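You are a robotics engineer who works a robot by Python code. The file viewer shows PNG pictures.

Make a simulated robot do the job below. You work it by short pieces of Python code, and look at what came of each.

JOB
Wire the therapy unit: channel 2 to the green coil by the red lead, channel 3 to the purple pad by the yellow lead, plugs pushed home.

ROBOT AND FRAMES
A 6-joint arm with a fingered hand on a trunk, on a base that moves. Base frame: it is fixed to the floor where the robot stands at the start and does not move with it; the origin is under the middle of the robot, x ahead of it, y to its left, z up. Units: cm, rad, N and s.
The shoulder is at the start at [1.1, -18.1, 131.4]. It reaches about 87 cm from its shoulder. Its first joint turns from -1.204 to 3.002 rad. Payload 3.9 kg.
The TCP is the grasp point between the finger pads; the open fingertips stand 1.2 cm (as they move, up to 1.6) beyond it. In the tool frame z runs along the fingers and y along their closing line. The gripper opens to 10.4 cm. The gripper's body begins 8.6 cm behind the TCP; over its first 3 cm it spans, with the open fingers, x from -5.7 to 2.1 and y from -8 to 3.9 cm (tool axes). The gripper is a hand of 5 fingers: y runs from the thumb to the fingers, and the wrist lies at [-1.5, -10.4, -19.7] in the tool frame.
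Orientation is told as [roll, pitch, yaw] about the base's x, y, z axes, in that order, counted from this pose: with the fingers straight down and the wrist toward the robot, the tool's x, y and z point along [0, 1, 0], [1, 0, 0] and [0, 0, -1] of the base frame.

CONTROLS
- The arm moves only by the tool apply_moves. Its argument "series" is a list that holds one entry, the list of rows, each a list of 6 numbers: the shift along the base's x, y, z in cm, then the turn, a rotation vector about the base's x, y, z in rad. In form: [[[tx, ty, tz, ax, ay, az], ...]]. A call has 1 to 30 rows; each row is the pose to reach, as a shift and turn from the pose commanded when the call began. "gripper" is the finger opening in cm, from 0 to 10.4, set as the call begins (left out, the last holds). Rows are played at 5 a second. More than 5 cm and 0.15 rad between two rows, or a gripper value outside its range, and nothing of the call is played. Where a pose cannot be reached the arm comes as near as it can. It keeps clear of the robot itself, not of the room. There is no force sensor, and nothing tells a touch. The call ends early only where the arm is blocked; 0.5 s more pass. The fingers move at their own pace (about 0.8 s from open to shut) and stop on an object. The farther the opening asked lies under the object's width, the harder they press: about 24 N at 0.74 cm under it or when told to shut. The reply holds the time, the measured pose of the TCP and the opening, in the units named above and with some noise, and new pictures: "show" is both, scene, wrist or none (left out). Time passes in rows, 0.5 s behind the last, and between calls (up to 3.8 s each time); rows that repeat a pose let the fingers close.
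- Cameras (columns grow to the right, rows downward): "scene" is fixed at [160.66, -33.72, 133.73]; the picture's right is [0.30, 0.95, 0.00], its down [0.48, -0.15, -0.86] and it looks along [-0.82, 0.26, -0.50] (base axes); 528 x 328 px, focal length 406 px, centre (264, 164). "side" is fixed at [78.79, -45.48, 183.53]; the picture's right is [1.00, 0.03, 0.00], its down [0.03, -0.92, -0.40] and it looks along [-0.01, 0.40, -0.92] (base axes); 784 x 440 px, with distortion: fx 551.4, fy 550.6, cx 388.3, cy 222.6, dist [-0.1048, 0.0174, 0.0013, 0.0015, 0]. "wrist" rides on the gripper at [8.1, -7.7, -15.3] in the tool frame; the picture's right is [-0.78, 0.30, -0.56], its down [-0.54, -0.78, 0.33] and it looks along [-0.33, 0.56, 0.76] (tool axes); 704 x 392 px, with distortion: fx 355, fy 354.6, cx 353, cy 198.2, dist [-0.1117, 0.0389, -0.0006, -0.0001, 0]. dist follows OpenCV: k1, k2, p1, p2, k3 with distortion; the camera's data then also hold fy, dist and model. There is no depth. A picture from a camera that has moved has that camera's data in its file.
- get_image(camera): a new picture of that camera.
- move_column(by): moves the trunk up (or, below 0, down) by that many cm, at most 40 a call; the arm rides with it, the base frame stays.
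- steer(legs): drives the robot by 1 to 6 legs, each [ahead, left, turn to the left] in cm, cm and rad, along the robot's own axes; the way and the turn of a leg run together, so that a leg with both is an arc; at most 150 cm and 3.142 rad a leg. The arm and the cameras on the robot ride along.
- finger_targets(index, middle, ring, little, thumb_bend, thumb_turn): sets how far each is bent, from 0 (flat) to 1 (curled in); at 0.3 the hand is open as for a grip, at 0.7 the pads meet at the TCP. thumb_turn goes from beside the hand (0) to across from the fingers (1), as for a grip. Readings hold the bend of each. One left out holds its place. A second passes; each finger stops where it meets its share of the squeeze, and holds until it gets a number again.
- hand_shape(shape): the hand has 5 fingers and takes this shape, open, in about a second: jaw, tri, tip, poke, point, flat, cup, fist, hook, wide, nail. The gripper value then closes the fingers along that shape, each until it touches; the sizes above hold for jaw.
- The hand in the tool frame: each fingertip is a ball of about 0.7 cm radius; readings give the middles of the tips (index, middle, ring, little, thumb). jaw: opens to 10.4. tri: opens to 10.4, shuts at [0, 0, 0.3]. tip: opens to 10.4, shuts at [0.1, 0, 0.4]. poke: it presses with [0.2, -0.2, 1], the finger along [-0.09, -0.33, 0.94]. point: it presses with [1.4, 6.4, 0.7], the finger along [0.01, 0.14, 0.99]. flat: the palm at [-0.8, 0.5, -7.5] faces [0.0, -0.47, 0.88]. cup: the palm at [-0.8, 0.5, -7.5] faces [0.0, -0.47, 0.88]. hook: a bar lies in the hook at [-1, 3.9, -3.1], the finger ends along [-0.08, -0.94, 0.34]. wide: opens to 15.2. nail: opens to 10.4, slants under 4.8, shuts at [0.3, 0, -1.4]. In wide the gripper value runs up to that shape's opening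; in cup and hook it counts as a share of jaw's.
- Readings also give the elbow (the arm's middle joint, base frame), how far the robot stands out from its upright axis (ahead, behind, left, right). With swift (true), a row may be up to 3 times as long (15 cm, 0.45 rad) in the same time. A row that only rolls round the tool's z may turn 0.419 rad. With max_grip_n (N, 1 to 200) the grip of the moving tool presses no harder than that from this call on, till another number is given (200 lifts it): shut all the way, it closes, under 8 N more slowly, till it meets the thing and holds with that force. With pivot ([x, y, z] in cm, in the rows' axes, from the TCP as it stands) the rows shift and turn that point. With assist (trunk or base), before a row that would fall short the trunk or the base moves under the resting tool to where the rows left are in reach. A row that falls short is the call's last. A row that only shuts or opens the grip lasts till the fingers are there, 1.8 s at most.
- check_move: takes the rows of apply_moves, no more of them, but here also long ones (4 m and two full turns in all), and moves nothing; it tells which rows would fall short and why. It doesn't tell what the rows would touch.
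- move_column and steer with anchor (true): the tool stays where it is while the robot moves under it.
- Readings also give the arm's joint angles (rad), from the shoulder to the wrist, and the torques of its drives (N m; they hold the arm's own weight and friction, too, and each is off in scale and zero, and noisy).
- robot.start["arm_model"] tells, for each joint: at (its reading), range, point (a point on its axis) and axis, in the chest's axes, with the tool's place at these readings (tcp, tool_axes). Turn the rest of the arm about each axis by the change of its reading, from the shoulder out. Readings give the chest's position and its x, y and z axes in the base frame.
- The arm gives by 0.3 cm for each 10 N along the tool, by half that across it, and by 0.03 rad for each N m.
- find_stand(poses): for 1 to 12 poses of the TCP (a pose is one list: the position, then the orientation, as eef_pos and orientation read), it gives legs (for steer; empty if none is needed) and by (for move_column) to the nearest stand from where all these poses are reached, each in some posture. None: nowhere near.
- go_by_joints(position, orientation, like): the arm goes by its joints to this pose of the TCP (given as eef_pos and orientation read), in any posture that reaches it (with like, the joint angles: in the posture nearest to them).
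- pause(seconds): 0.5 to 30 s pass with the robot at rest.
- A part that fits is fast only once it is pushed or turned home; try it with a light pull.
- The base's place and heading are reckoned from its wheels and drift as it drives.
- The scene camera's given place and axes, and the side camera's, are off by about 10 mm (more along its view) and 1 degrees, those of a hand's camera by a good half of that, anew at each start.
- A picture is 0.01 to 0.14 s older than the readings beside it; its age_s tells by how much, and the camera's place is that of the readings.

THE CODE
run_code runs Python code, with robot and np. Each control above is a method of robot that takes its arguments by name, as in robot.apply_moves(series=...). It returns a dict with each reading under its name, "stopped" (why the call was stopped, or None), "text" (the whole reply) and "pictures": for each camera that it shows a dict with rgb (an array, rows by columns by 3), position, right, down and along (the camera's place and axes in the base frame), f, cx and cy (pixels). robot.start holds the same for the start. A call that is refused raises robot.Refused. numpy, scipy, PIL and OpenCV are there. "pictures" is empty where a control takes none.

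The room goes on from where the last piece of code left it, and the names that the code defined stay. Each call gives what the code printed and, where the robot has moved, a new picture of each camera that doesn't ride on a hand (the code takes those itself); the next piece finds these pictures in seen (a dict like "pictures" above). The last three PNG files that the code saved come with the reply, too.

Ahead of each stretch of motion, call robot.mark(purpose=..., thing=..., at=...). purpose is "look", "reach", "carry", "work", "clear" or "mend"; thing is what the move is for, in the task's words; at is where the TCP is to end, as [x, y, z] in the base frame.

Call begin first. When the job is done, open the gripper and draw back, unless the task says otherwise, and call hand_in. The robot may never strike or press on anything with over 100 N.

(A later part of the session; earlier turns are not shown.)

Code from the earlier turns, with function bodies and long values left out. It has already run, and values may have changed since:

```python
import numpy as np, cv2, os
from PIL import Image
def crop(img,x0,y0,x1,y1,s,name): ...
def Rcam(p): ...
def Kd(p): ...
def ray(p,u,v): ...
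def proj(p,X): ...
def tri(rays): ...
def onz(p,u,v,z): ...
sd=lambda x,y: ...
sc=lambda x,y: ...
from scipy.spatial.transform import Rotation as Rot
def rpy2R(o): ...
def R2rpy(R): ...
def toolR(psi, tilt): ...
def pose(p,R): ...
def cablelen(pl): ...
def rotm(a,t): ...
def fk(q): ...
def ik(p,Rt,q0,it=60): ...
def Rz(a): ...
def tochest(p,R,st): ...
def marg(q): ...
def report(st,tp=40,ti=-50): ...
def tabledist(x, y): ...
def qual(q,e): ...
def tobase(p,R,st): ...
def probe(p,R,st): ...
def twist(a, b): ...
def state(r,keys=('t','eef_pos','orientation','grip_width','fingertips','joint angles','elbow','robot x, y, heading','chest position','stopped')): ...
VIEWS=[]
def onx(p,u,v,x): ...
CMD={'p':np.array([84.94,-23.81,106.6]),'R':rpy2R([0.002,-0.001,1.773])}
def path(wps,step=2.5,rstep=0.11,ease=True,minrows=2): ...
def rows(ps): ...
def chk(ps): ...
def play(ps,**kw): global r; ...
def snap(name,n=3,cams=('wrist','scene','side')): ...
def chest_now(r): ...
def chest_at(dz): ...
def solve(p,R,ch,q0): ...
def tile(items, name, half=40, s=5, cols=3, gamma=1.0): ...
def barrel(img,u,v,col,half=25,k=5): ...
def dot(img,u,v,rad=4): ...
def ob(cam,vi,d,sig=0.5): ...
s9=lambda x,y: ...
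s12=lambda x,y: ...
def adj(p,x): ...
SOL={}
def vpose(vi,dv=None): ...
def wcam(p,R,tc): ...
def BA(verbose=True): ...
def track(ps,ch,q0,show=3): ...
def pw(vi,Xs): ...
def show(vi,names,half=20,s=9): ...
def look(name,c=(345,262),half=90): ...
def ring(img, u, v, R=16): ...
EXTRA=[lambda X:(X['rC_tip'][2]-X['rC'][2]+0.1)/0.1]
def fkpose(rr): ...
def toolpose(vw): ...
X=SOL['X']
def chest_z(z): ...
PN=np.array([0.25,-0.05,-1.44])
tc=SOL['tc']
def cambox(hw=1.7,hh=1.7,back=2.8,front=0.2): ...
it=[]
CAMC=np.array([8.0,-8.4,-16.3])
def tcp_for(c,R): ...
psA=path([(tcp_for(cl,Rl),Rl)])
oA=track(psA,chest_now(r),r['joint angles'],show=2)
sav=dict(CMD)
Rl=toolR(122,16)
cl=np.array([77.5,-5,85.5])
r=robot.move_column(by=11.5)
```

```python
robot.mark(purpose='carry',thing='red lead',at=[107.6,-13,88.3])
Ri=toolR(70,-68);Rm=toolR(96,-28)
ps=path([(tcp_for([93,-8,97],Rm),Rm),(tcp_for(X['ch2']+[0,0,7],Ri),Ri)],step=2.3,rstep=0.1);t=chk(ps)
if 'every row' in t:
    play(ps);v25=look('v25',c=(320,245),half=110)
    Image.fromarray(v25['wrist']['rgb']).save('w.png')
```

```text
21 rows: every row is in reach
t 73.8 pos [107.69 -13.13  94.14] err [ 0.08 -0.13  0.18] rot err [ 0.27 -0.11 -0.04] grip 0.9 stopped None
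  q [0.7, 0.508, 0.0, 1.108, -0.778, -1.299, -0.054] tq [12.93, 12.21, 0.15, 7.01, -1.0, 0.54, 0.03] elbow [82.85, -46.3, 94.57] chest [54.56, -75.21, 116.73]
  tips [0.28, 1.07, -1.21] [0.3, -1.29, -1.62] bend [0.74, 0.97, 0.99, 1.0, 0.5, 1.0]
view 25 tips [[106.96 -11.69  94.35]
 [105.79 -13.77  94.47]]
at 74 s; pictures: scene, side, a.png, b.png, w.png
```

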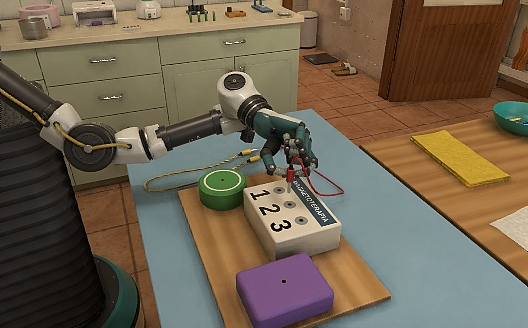

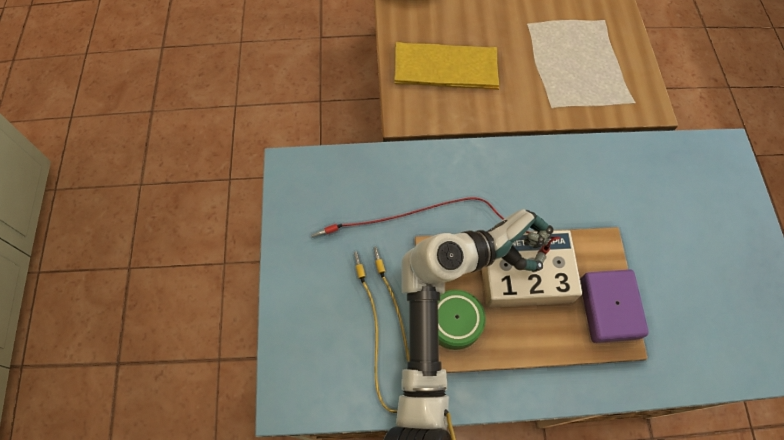

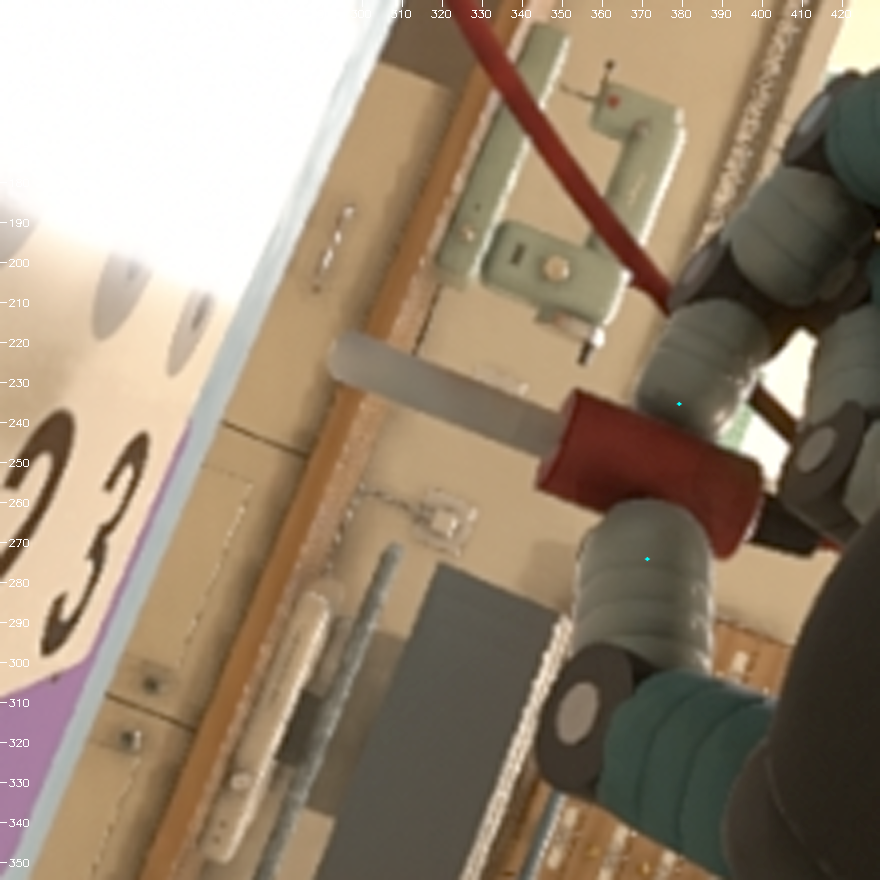

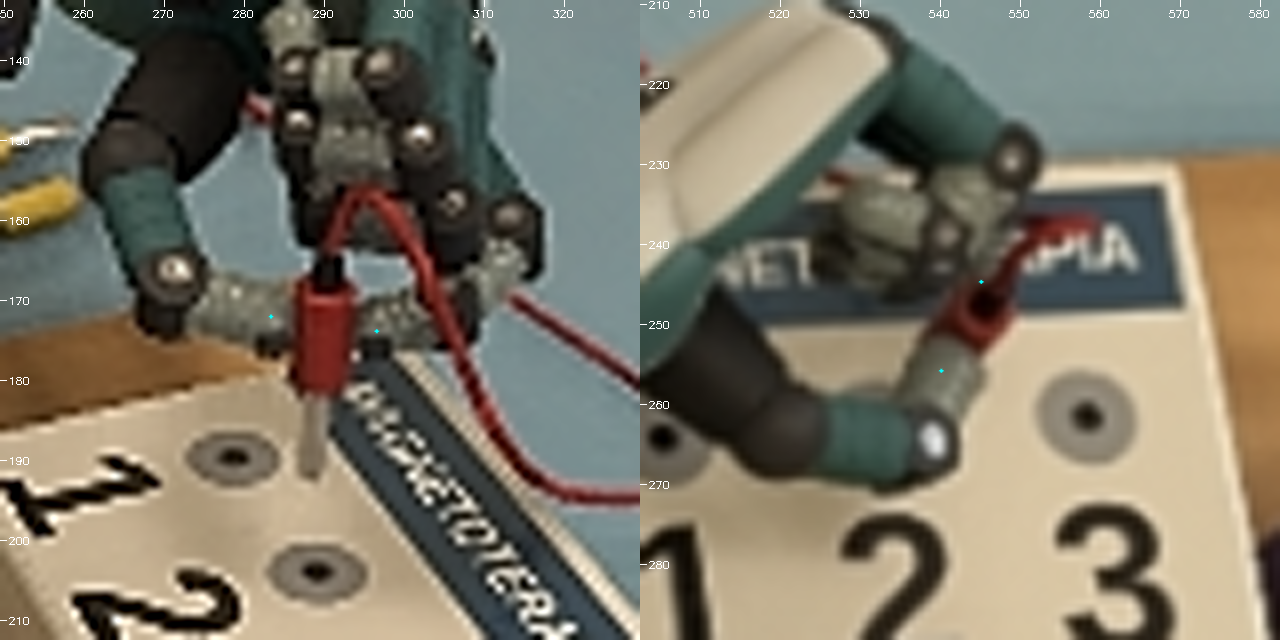

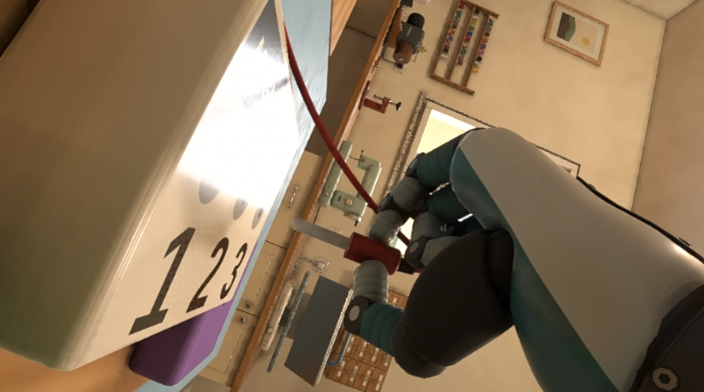

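```python
tile([(v25['wrist']['rgb'],(305,228)),(v25['wrist']['rgb'],(352,245)),(v25['wrist']['rgb'],(398,262)),(v25['wrist']['rgb'],(245,208))],'a.png',half=24,s=10,cols=2,gamma=0.8)
tile([(v25['scene']['rgb'],(290,184)),(v25['side']['rgb'],(543,250))],'b.png',half=24,s=14,cols=2,gamma=0.8)
print(pw(25,[X['ch1'],X['ch2'],X['ch3'],X['pad']]))
```

```text
[[215.42 172.57]
 [243.38 197.28]
 [259.45 211.31]
 [223.58 301.22]]
at 74 s; pictures: a.png, b.png
```

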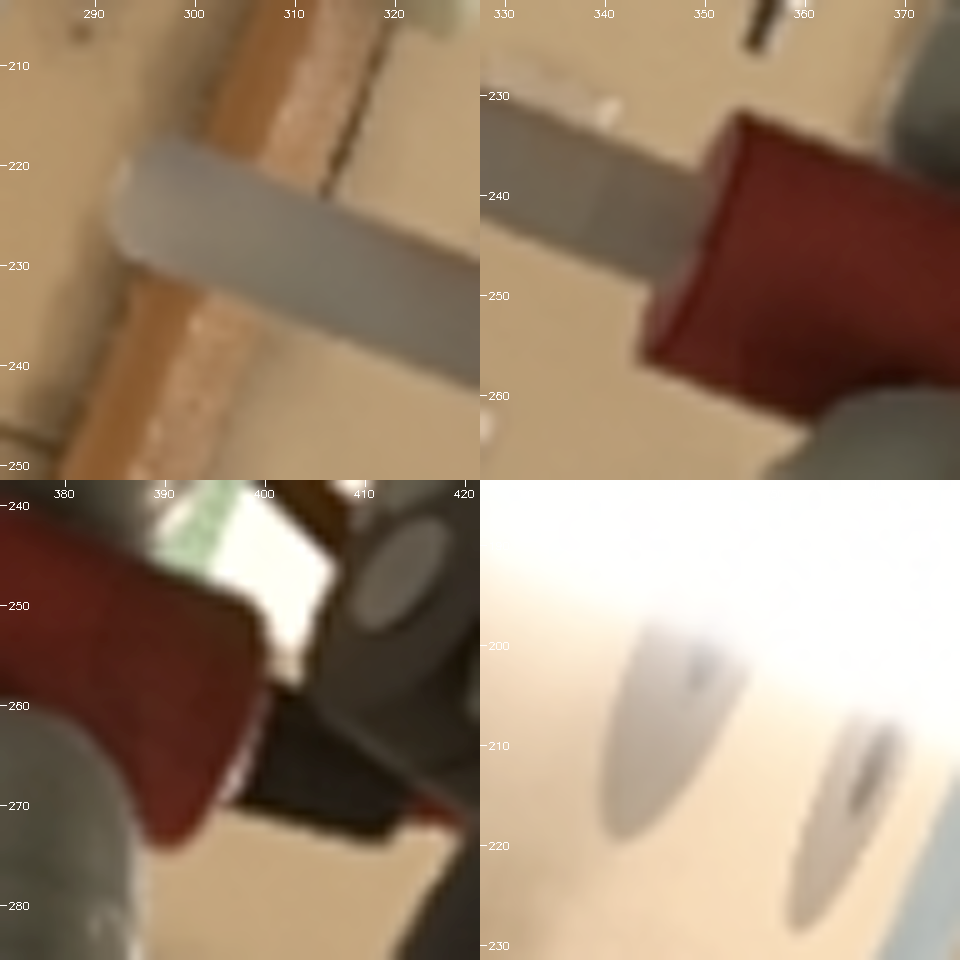

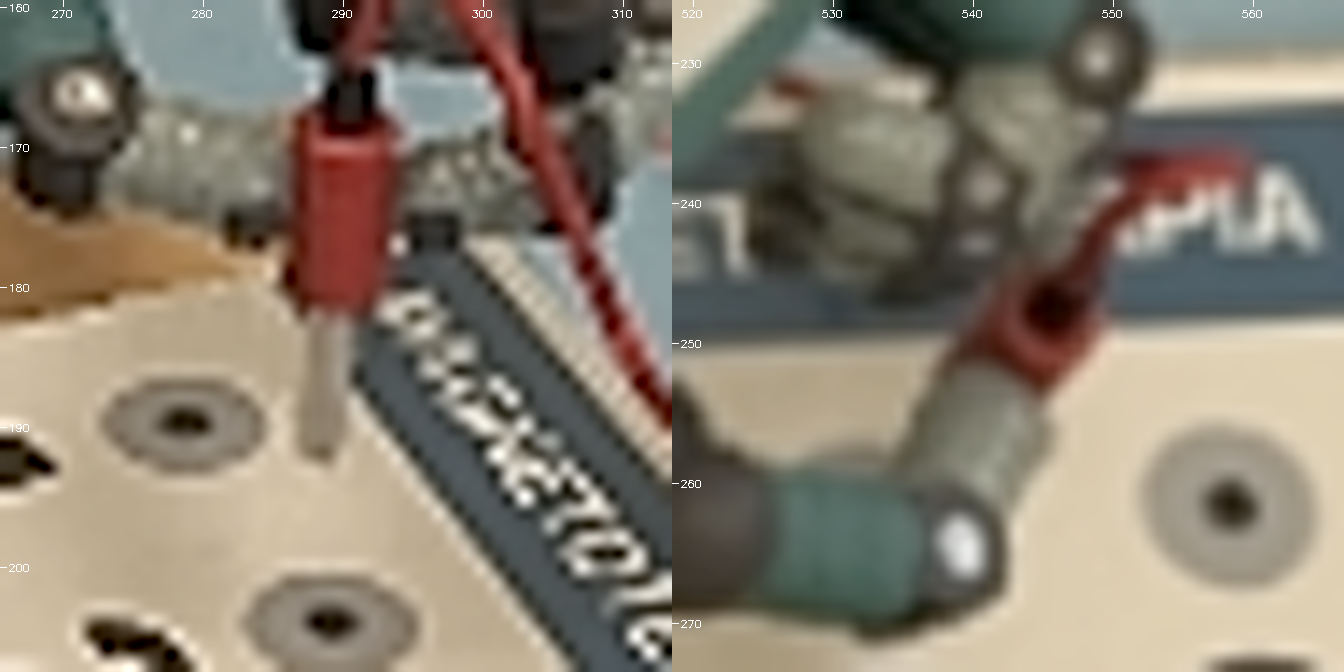

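```python
ob('wrist',25,{'@T1':(297.5,224.0),'@F1':(348.4,243.8),'@B1':(394,262)},0.5);ob('wrist',25,{'ch3':(260,212.5),'ch2':(244.4,198.9)},0.7)
ob('scene',25,{'@T1':(288.3,190.9),'@B1':(290.2,168.8)},0.4);ob('scene',25,{'@C1':barrel(v25['scene']['rgb'],290,175,'r',k=3)},0.4);ob('side',25,{'@B1':(545.4,248)},0.6)
ob('side',22,{'@T1':(357.1,246.8),'@F1':(365.9,236.3)},0.9);ob('scene',22,{'@T1':(259,139.9)},0.9);ob('side',24,{'@T1':(355.6,220.4),'@F1':(368.2,212.2)},0.9)
def plugcon(n):
    def f(X):
        T,F,B,C=[X['@'+k+n] for k in 'TFBC'];L=np.linalg.norm(T-B)
        return np.r_[(F-(T+B)/2)/0.03,(C-(F+B)/2)/0.02,(L-5.38)/0.06]
    return f
d0=np.array([np.cos(np.radians(22)),0,np.sin(np.radians(22))])
def initplug(n):
    for k,s in zip('TFCB',(4.05,1.35,0,-1.35)):SOL['X']['@'+k+n]=PN+s*d0
initplug('1');EXTRA.append(plugcon('1'))
BA(False);X=SOL['X']
def inhand(n,vi,sock):
    T,B=X['@T'+n],X['@B'+n];d=(T-B)/np.linalg.norm(T-B);p,R=vpose(vi)
    print('tool: T',T,SOL['sg']['@T'+n],'C',X['@C'+n],'d',d,'alpha %.1f'%np.degrees(np.arctan2(d[0],d[2])),'L %.2f'%np.linalg.norm(T-B))
    print('world: tip-socket',p+R@T-X[sock],'dir',R@d,'socket',X[sock],SOL['sg'][sock],'pose-cmd',p-VIEWS[vi]['cmd'][0],np.degrees(Rot.from_matrix(R@VIEWS[vi]['cmd'][1].T).as_rotvec()))
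    return T,d
T1,d1=inhand('1',25,'ch2')
```

```text
cost 31.906499463231448 n 195
wrist [ 0.5  -0.34  0.07] [0.42 0.08 0.22] +- [0.05 0.05 0.05] [0.1  0.12 0.1 ]
  res wrist 0 #4 [-0.8  -2.74]
  res wrist 2 #4 [0.78 1.74]
  res wrist 5 #0 [-1.02 -1.37]
  res scene 22 @T1 [ 0.21 -1.35]
tool: T [ 4.22 -0.31 -0.1 ] [0.05 0.06 0.12] C [ 0.42 -0.1  -1.23] d [ 0.96 -0.05  0.28] alpha 73.6 L 5.27
world: tip-socket [-0.2  -0.21  2.95] dir [-0.11 -0.01 -0.99] socket [106.25 -12.58  87.29] [0.08 0.05 0.06] pose-cmd [ 0.11 -0.11  0.15] [ 0.31 -0.04 -0.13]
at 74 s; pictures: none, as the robot has not moved
```

```python
def vertical(R,d):
    a=R@d;v=np.cross(a,[0,0,-1.]);s=np.linalg.norm(v)
    return Rot.from_rotvec(v/s*np.arcsin(s)).as_matrix()@R
def tip_path(T,wps,**kw): return path([(np.array(w,float)-R@T,R) for w,R in wps],**kw)
Rv=vertical(toolR(69,-68),d1)
tipz=0.3 # radius of the pin's round end
ps=tip_path(T1,[(X['ch2']+[0,0,1.8],Rv),(X['ch2']+[0,0,tipz+0.5],Rv)],step=0.7,rstep=0.05)
o=track(ps,chest_now(r),r['joint angles'],show=2);print('cam',ps[-1][0]+Rv@CAMC)
robot.mark(purpose='carry',thing='red lead',at=[float(a) for a in X['ch2']+[0,0,-2.6]-Rv@T1])
play(ps)
def lookplug(name,n,sock):
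    v=snap(name);vi=len(VIEWS)-1;p,R=vpose(vi);X=SOL['X']
    Pw=np.array([p+R@X['@'+k+n] for k in 'TFB']+[X[sock]])
    a=pw(vi,Pw);b=proj(SOL['fx']['scene'],Pw);c=proj(SOL['fx']['side'],Pw)
    print('view',vi,'pred wrist',a.round(1).tolist(),'scene',b.round(1).tolist(),'side',c.round(1).tolist())
    tile([(v['wrist']['rgb'],(345,245),a)],'a.png',half=72,s=7,cols=1,gamma=0.9)
    tile([(v['scene']['rgb'],b.mean(0),b),(v['side']['rgb'],c.mean(0),c)],'b.png',half=24,s=14,cols=2,gamma=0.8)
    print('tip-socket',Pw[0]-Pw[3],'dir',(Pw[0]-Pw[2])/np.linalg.norm(Pw[0]-Pw[2]))
    return v
v26=lookplug('v26','1','ch2')
```

```text
0 [107.56 -12.98  93.82] e0.0 [ 0.7   0.5   1.07 -0.82 -1.27 -0.02] dq0.04 elb [ 82.83 -46.02  94.31] w [ 87.07 -16.66 101.99]
   2 [107.49 -12.95  93.11] e0.0 [ 0.69  0.48  1.01 -0.94 -1.24  0.06] dq0.06 elb [ 82.31 -46.22  93.84] w [ 86.36 -16.45  99.56]
   4 [107.49 -12.95  92.13] e0.0 [ 0.68  0.48  0.99 -0.95 -1.22  0.09] dq0.01 elb [ 82.19 -46.35  93.67] w [ 86.36 -16.45  98.57]
cam [ 87.84 -14.27  88.62]
t 75.3 pos [107.39 -12.99  92.3 ] err [-0.1  -0.04  0.17] rot err [ 0.29  0.24 -0.09] grip 0.9 stopped None
  q [0.677, 0.476, 0.0, 1.014, -0.942, -1.241, 0.072] tq [12.81, 12.99, 0.1, 7.02, -0.89, 0.38, 0.02] elbow [82.15, -46.59, 93.65] chest [54.55, -75.2, 116.73]
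  tips [0.41, 1.1, -1.39] [0.31, -1.42, -1.51] bend [0.74, 0.97, 0.99, 1.0, 0.5, 1.0]
view 26 pred wrist [[297.5, 224.0], [347.8, 243.8], [394.4, 262.3], [278.7, 216.4]] scene [[289.2, 199.7], [289.6, 188.1], [290.1, 176.5], [289.1, 204.0]] side [[533.2, 261.3], [536.8, 256.3], [540.5, 251.3], [532.0, 263.0]]
tip-socket [-0.02 -0.01  0.98] dir [-0.    0.01 -1.  ]
at 75 s; pictures: scene, side, a.png, b.png
```

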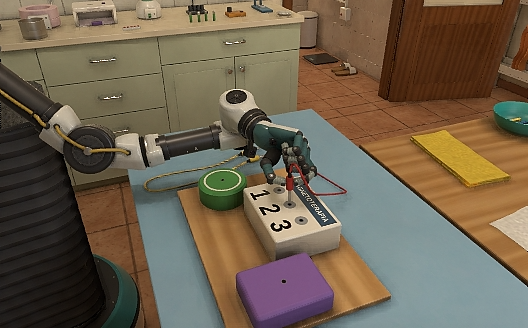

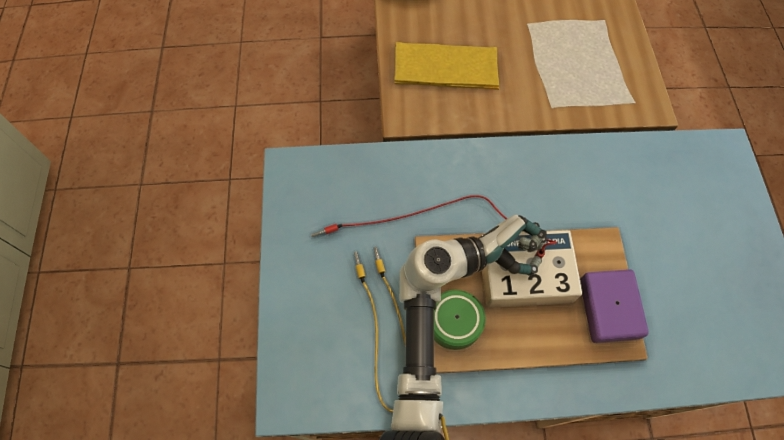

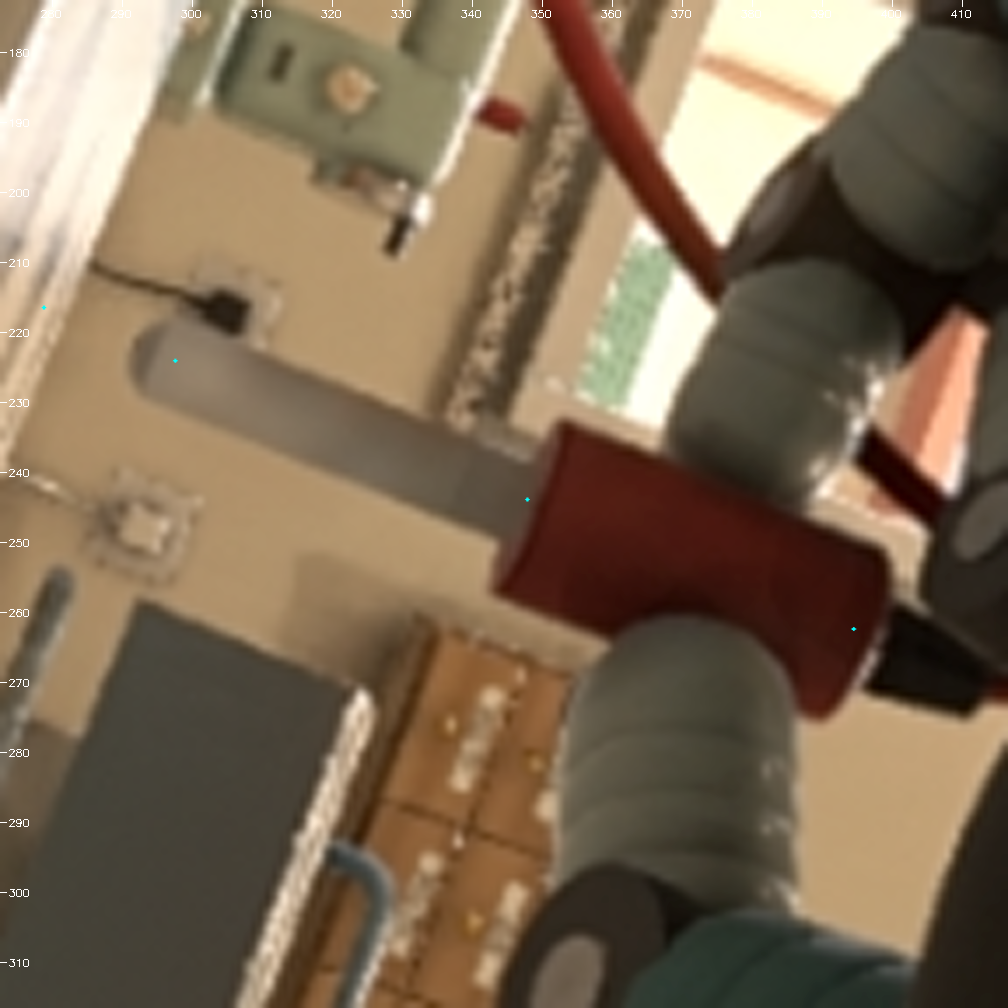

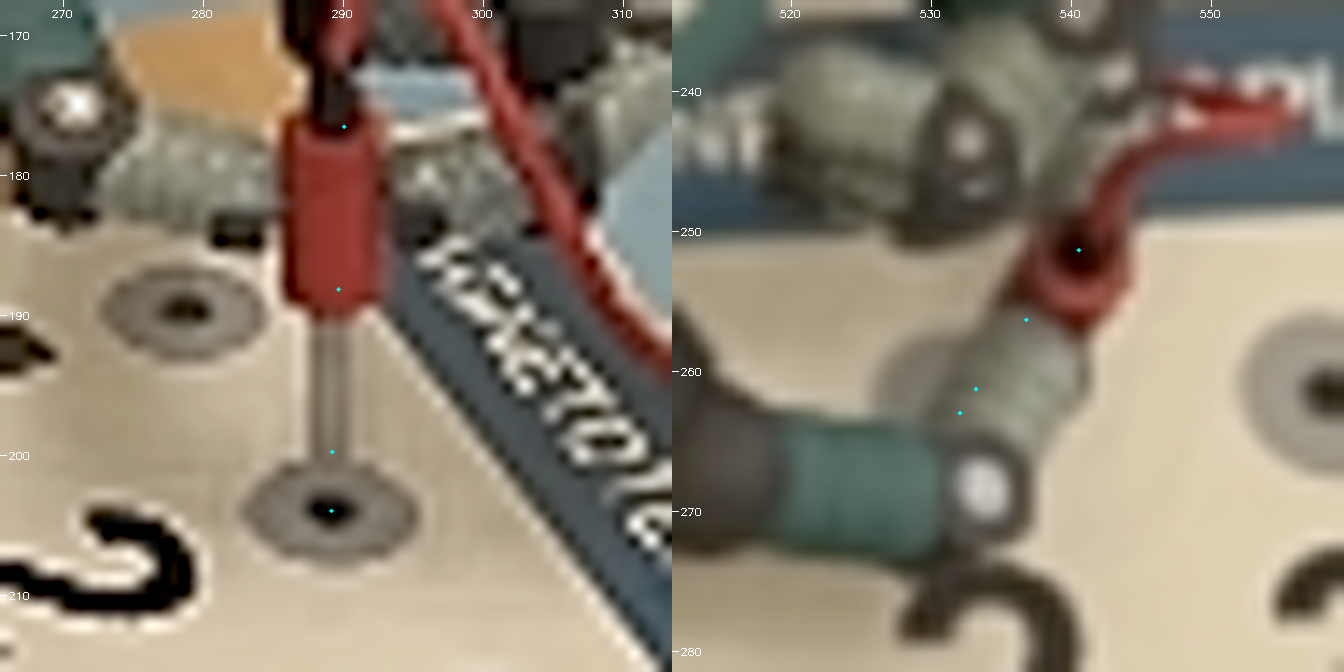

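```python
robot.mark(purpose='carry',thing='red lead',at=[float(a) for a in X['ch2']+[0,0,-2.6]-Rv@T1])
p0=CMD['p'].copy()
play([(p0+[0,0.02,-z],Rv) for z in(0.35,0.7,1.05,1.4,1.75,2.0)])
v27=lookplug('v27','1','ch2')
```

```text
t 76.8 pos [107.45 -12.99  90.49] err [-0.04 -0.06  0.36] rot err [ 0.36  0.27 -0.08] grip 0.9 stopped None
  q [0.67, 0.468, 0.0, 0.965, -0.967, -1.215, 0.127] tq [11.5, 12.04, 0.08, 6.07, -0.34, 0.27, 0.07] elbow [81.59, -46.83, 93.44] chest [54.52, -75.23, 116.73]
  tips [0.41, 1.1, -1.39] [0.31, -1.42, -1.51] bend [0.74, 0.97, 0.99, 1.0, 0.5, 1.0]
view 27 pred wrist [[297.5, 224.0], [347.8, 243.8], [394.4, 262.3], [312.2, 230.3]] scene [[289.2, 207.2], [289.6, 195.9], [290.0, 184.6], [289.1, 204.0]] side [[531.1, 264.2], [534.6, 259.4], [538.3, 254.6], [532.0, 263.0]]
tip-socket [ 0.01  0.03 -0.78] dir [-0.    0.01 -1.  ]
at 77 s; pictures: scene, side, a.png, b.png
```

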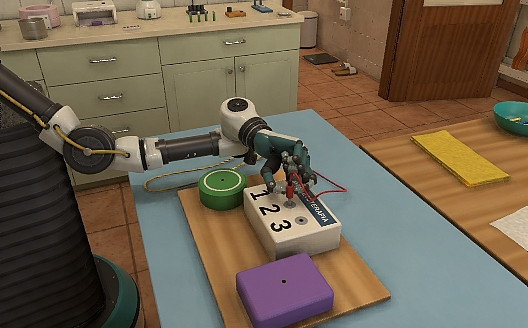

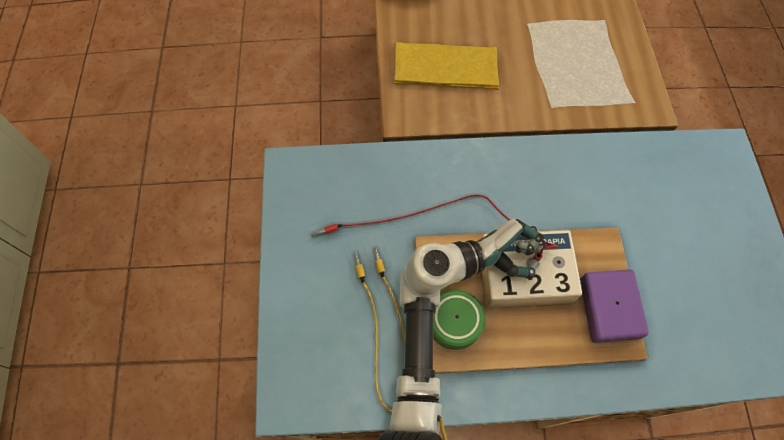

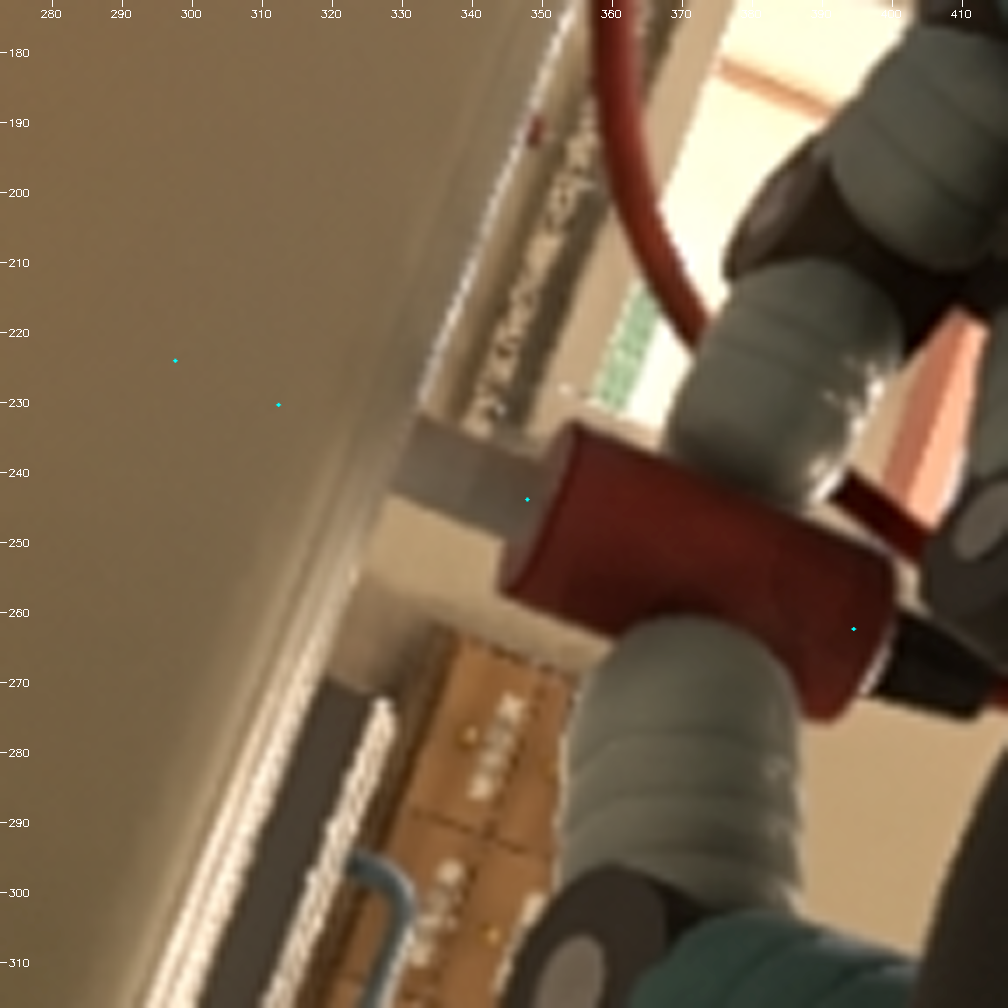

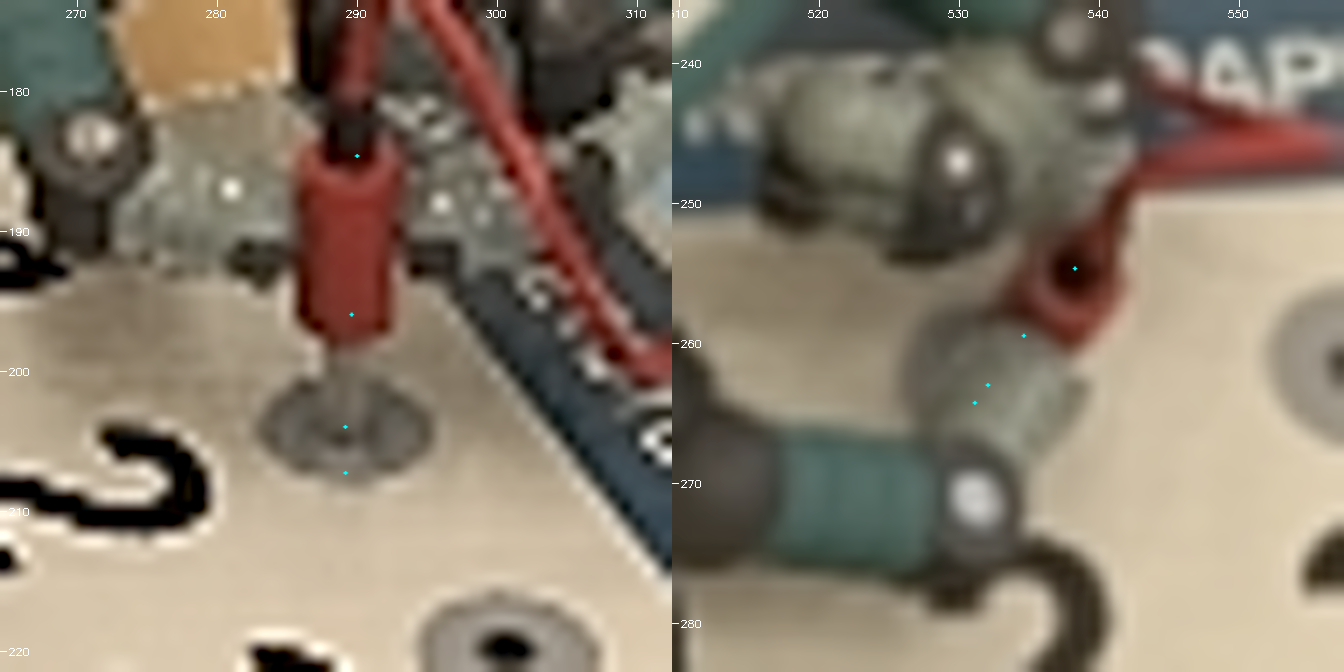

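```python
robot.mark(purpose='work',thing='red lead',at=[float(a) for a in X['ch2']+[0,0,-2.65]-Rv@T1])
p0=CMD['p'].copy()
play([(p0+[0,0,-z],Rv) for z in(0.1,0.4,0.8,1.2,1.6,1.9,2.2)],gripper=0,max_grip_n=12)
v28=lookplug('v28','1','ch2')
```

```text
t 78.6 pos [107.47 -12.96  88.37] err [-0.02 -0.03  0.44] rot err [ 0.45  0.18 -0.2 ] grip 0.82 stopped None
  q [0.668, 0.456, 0.0, 0.901, -1.0, -1.185, 0.194] tq [8.99, 7.92, 0.13, 4.41, 0.76, 0.01, 0.14] elbow [81.56, -46.62, 93.22] chest [54.4, -75.43, 116.68]
  tips [0.39, 0.99, -1.42] [0.1, -1.28, -1.59] bend [0.75, 1.0, 1.0, 1.0, 0.5, 1.0]
view 28 pred wrist [[297.5, 224.0], [347.8, 243.8], [394.4, 262.3], [352.6, 245.7]] scene [[288.8, 216.1], [289.2, 205.1], [289.5, 194.1], [289.1, 204.0]] side [[528.5, 268.0], [531.8, 263.4], [535.3, 258.8], [532.0, 263.0]]
tip-socket [ 0.02  0.02 -2.94] dir [-0.    0.01 -1.  ]
at 79 s; pictures: scene, side, a.png, b.png
```

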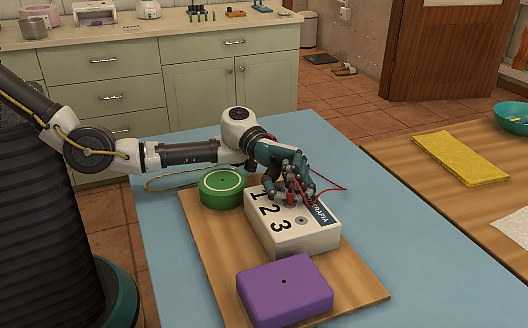

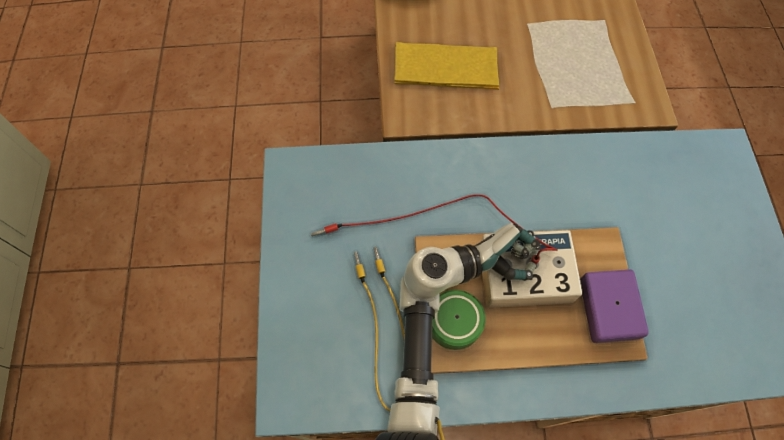

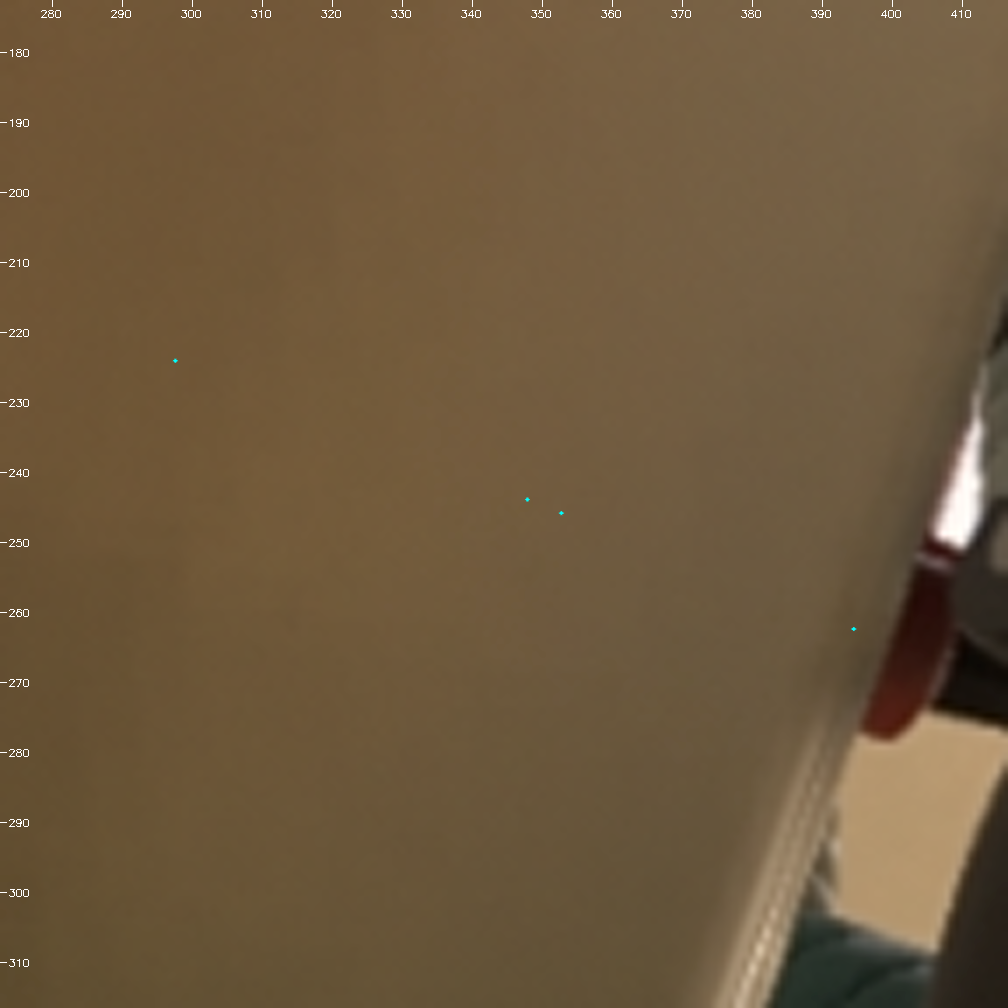

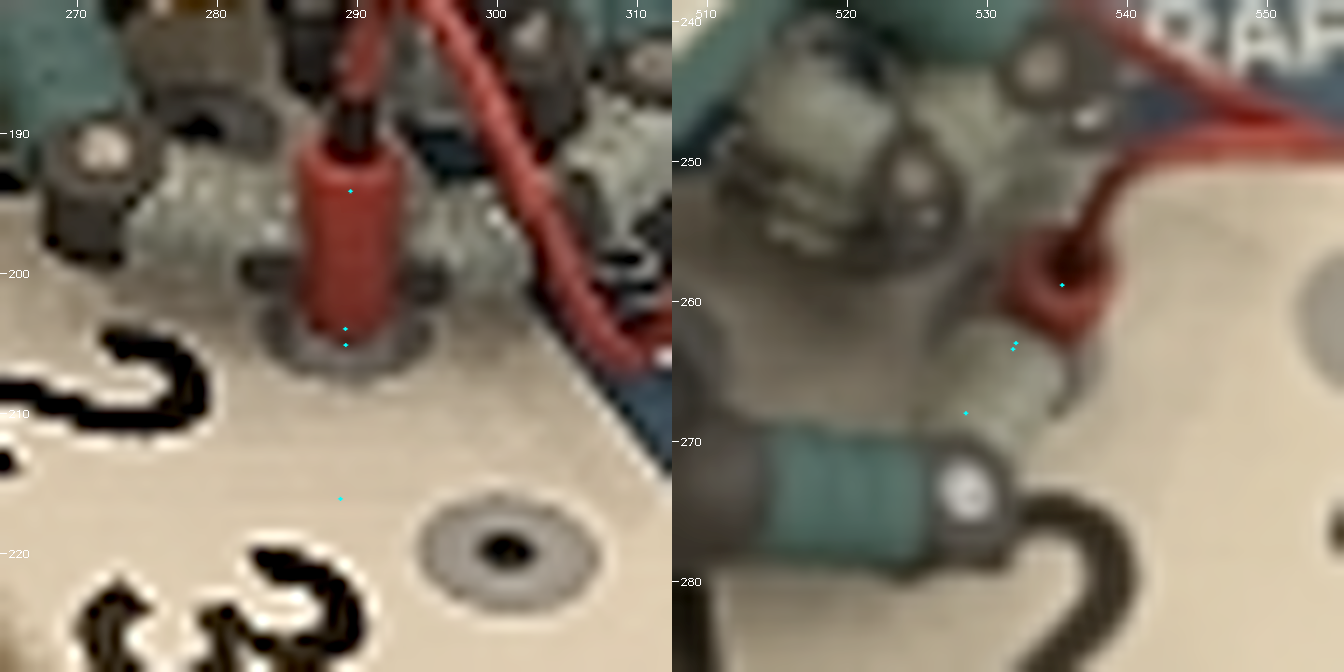

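```python
robot.mark(purpose='work',thing='red lead',at=[float(a) for a in CMD['p']+[0,0,-0.4]])
p0=CMD['p'].copy()
play([(p0+[0,0,-z],Rv) for z in(0,0,0.25,0.5,0.7)],gripper=0,max_grip_n=200)
v29=lookplug('v29','1','ch2')
tile([(VIEWS[i]['scene']['rgb'],(289,197)) for i in(28,29)],'b.png',half=20,s=16,cols=2,gamma=0.8)
tile([(VIEWS[i]['wrist']['rgb'],(410,265)) for i in(28,29)],'a.png',half=40,s=7,cols=2,gamma=0.6)
```

```text
t 79.8 pos [107.38 -12.98  88.04] err [-0.11 -0.05  0.81] rot err [ 0.61  0.12 -0.09] grip 0.74 stopped None
  q [0.667, 0.454, 0.0, 0.885, -1.009, -1.176, 0.209] tq [7.94, 6.25, 0.04, 1.98, 1.58, 0.06, 0.35] elbow [81.56, -46.62, 93.22] chest [54.2, -75.39, 116.71]
  tips [0.33, 0.99, -1.38] [0.1, -1.28, -1.59] bend [0.75, 1.0, 1.0, 1.0, 0.5, 1.0]
view 29 pred wrist [[297.5, 224.0], [347.8, 243.8], [394.4, 262.3], [358.3, 248.1]] scene [[288.5, 217.1], [288.9, 206.2], [289.2, 195.2], [289.1, 204.0]] side [[527.5, 268.5], [530.8, 264.0], [534.3, 259.5], [532.0, 263.0]]
tip-socket [-0.09  0.03 -3.27] dir [-0.    0.01 -1.  ]
at 80 s; pictures: scene, side, b.png, a.png
```

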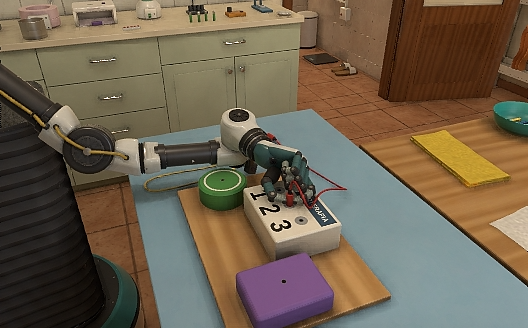

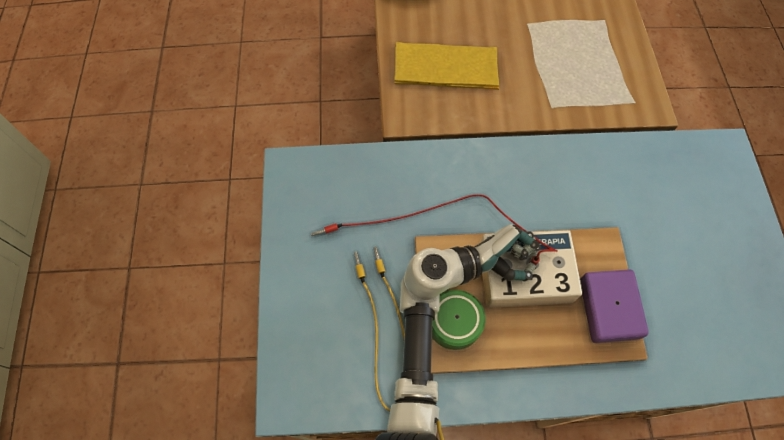

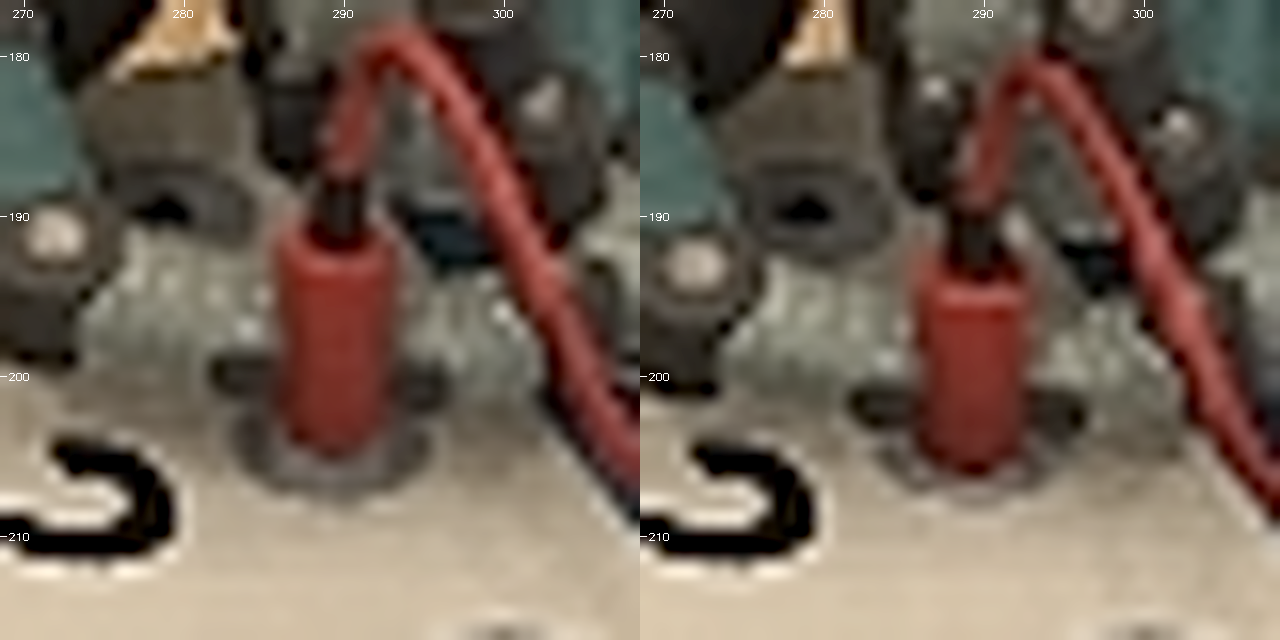

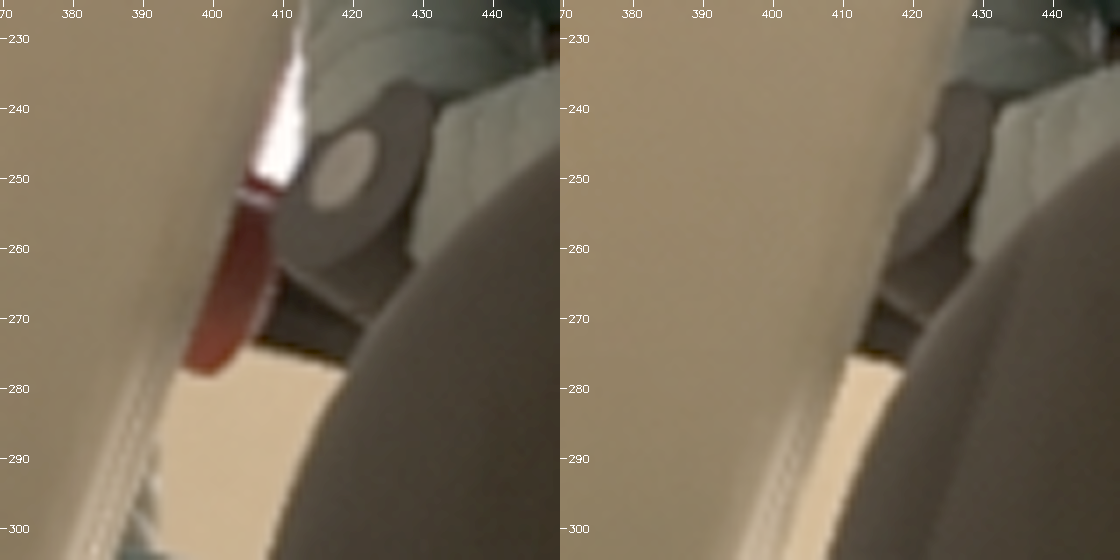

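```python
robot.mark(purpose='work',thing='red lead',at=[float(a) for a in r['eef_pos']])
p0=CMD['p'].copy()
play([(p0+[0,0,-z],Rv) for z in(0.2,0.4)])
v30=snap('v30')
play([(p0+[0,0,z],Rv) for z in(0.1,0.6,1.0,1.25)],max_grip_n=6,gripper=0)
v31=snap('v31')
tile([(VIEWS[i]['scene']['rgb'],(289,197)) for i in(29,30,31)],'b.png',half=16,s=15,cols=3,gamma=0.8)
def redprof(img,u,v0,v1,col='r'):
    t=img[v0:v1,u-1:u+2].astype(float).mean(1);f=(t[:,0]-t[:,1 if col=='r' else 2])/(t.sum(1)+30);return np.round(f*100).astype(int)
for i in(28,29,30,31):print(i,redprof(VIEWS[i]['scene']['rgb'],289,188,210),barrel(VIEWS[i]['scene']['rgb'],289,199,'r',k=4))
```

```text
t 80.6 pos [107.43 -12.92  87.87] err [-0.06  0.01  1.04] rot err [ 0.92  0.12 -0.14] grip 0.73 stopped None
  q [0.674, 0.452, 0.0, 0.867, -1.018, -1.169, 0.225] tq [6.38, 3.84, 0.11, 0.21, 2.61, 0.43, 0.5] elbow [81.31, -46.7, 93.17] chest [54.15, -75.61, 116.76]
  tips [0.33, 0.99, -1.38] [0.04, -1.24, -1.61] bend [0.74, 1.0, 1.0, 1.0, 0.5, 1.0]
t 81.8 pos [107.43 -12.93  88.3 ] err [-0.06  0.   -0.18] rot err [-0.07  0.26 -0.09] grip 0.74 stopped None
  q [0.661, 0.456, 0.0, 0.913, -0.995, -1.19, 0.18] tq [13.23, 16.87, 0.2, 8.7, -1.82, -0.47, -0.24] elbow [81.56, -46.73, 92.85] chest [54.59, -75.19, 116.51]
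  tips [0.32, 0.98, -1.34] [0.36, -1.33, -1.7] bend [0.74, 1.0, 1.0, 1.0, 0.5, 1.0]
28 [14  9 15 36 48 27 42 40 38 36 37 35 37 35 36 36 29 14  4  3  3  3] (np.float64(289.4811712010617), np.float64(197.54487392169875))
29 [24 18 24 10 17 35 43 24 44 40 38 37 36 35 35 36 32 34 29  5  4  3] (np.float64(289.28449188426254), np.float64(199.08353916725477))
30 [25 20 19  7 12 31 44 24 43 39 37 35 35 35 35 35 32 34 29  5  4  3] (np.float64(289.4441489361702), np.float64(199.11897163120568))
31 [28 16 17  9 16 32 51 24 45 40 37 38 36 36 35 37 33 35 29  6  4  3] (np.float64(289.327787456446), np.float64(199.19364111498257))
at 82 s; pictures: scene, side, b.png
```

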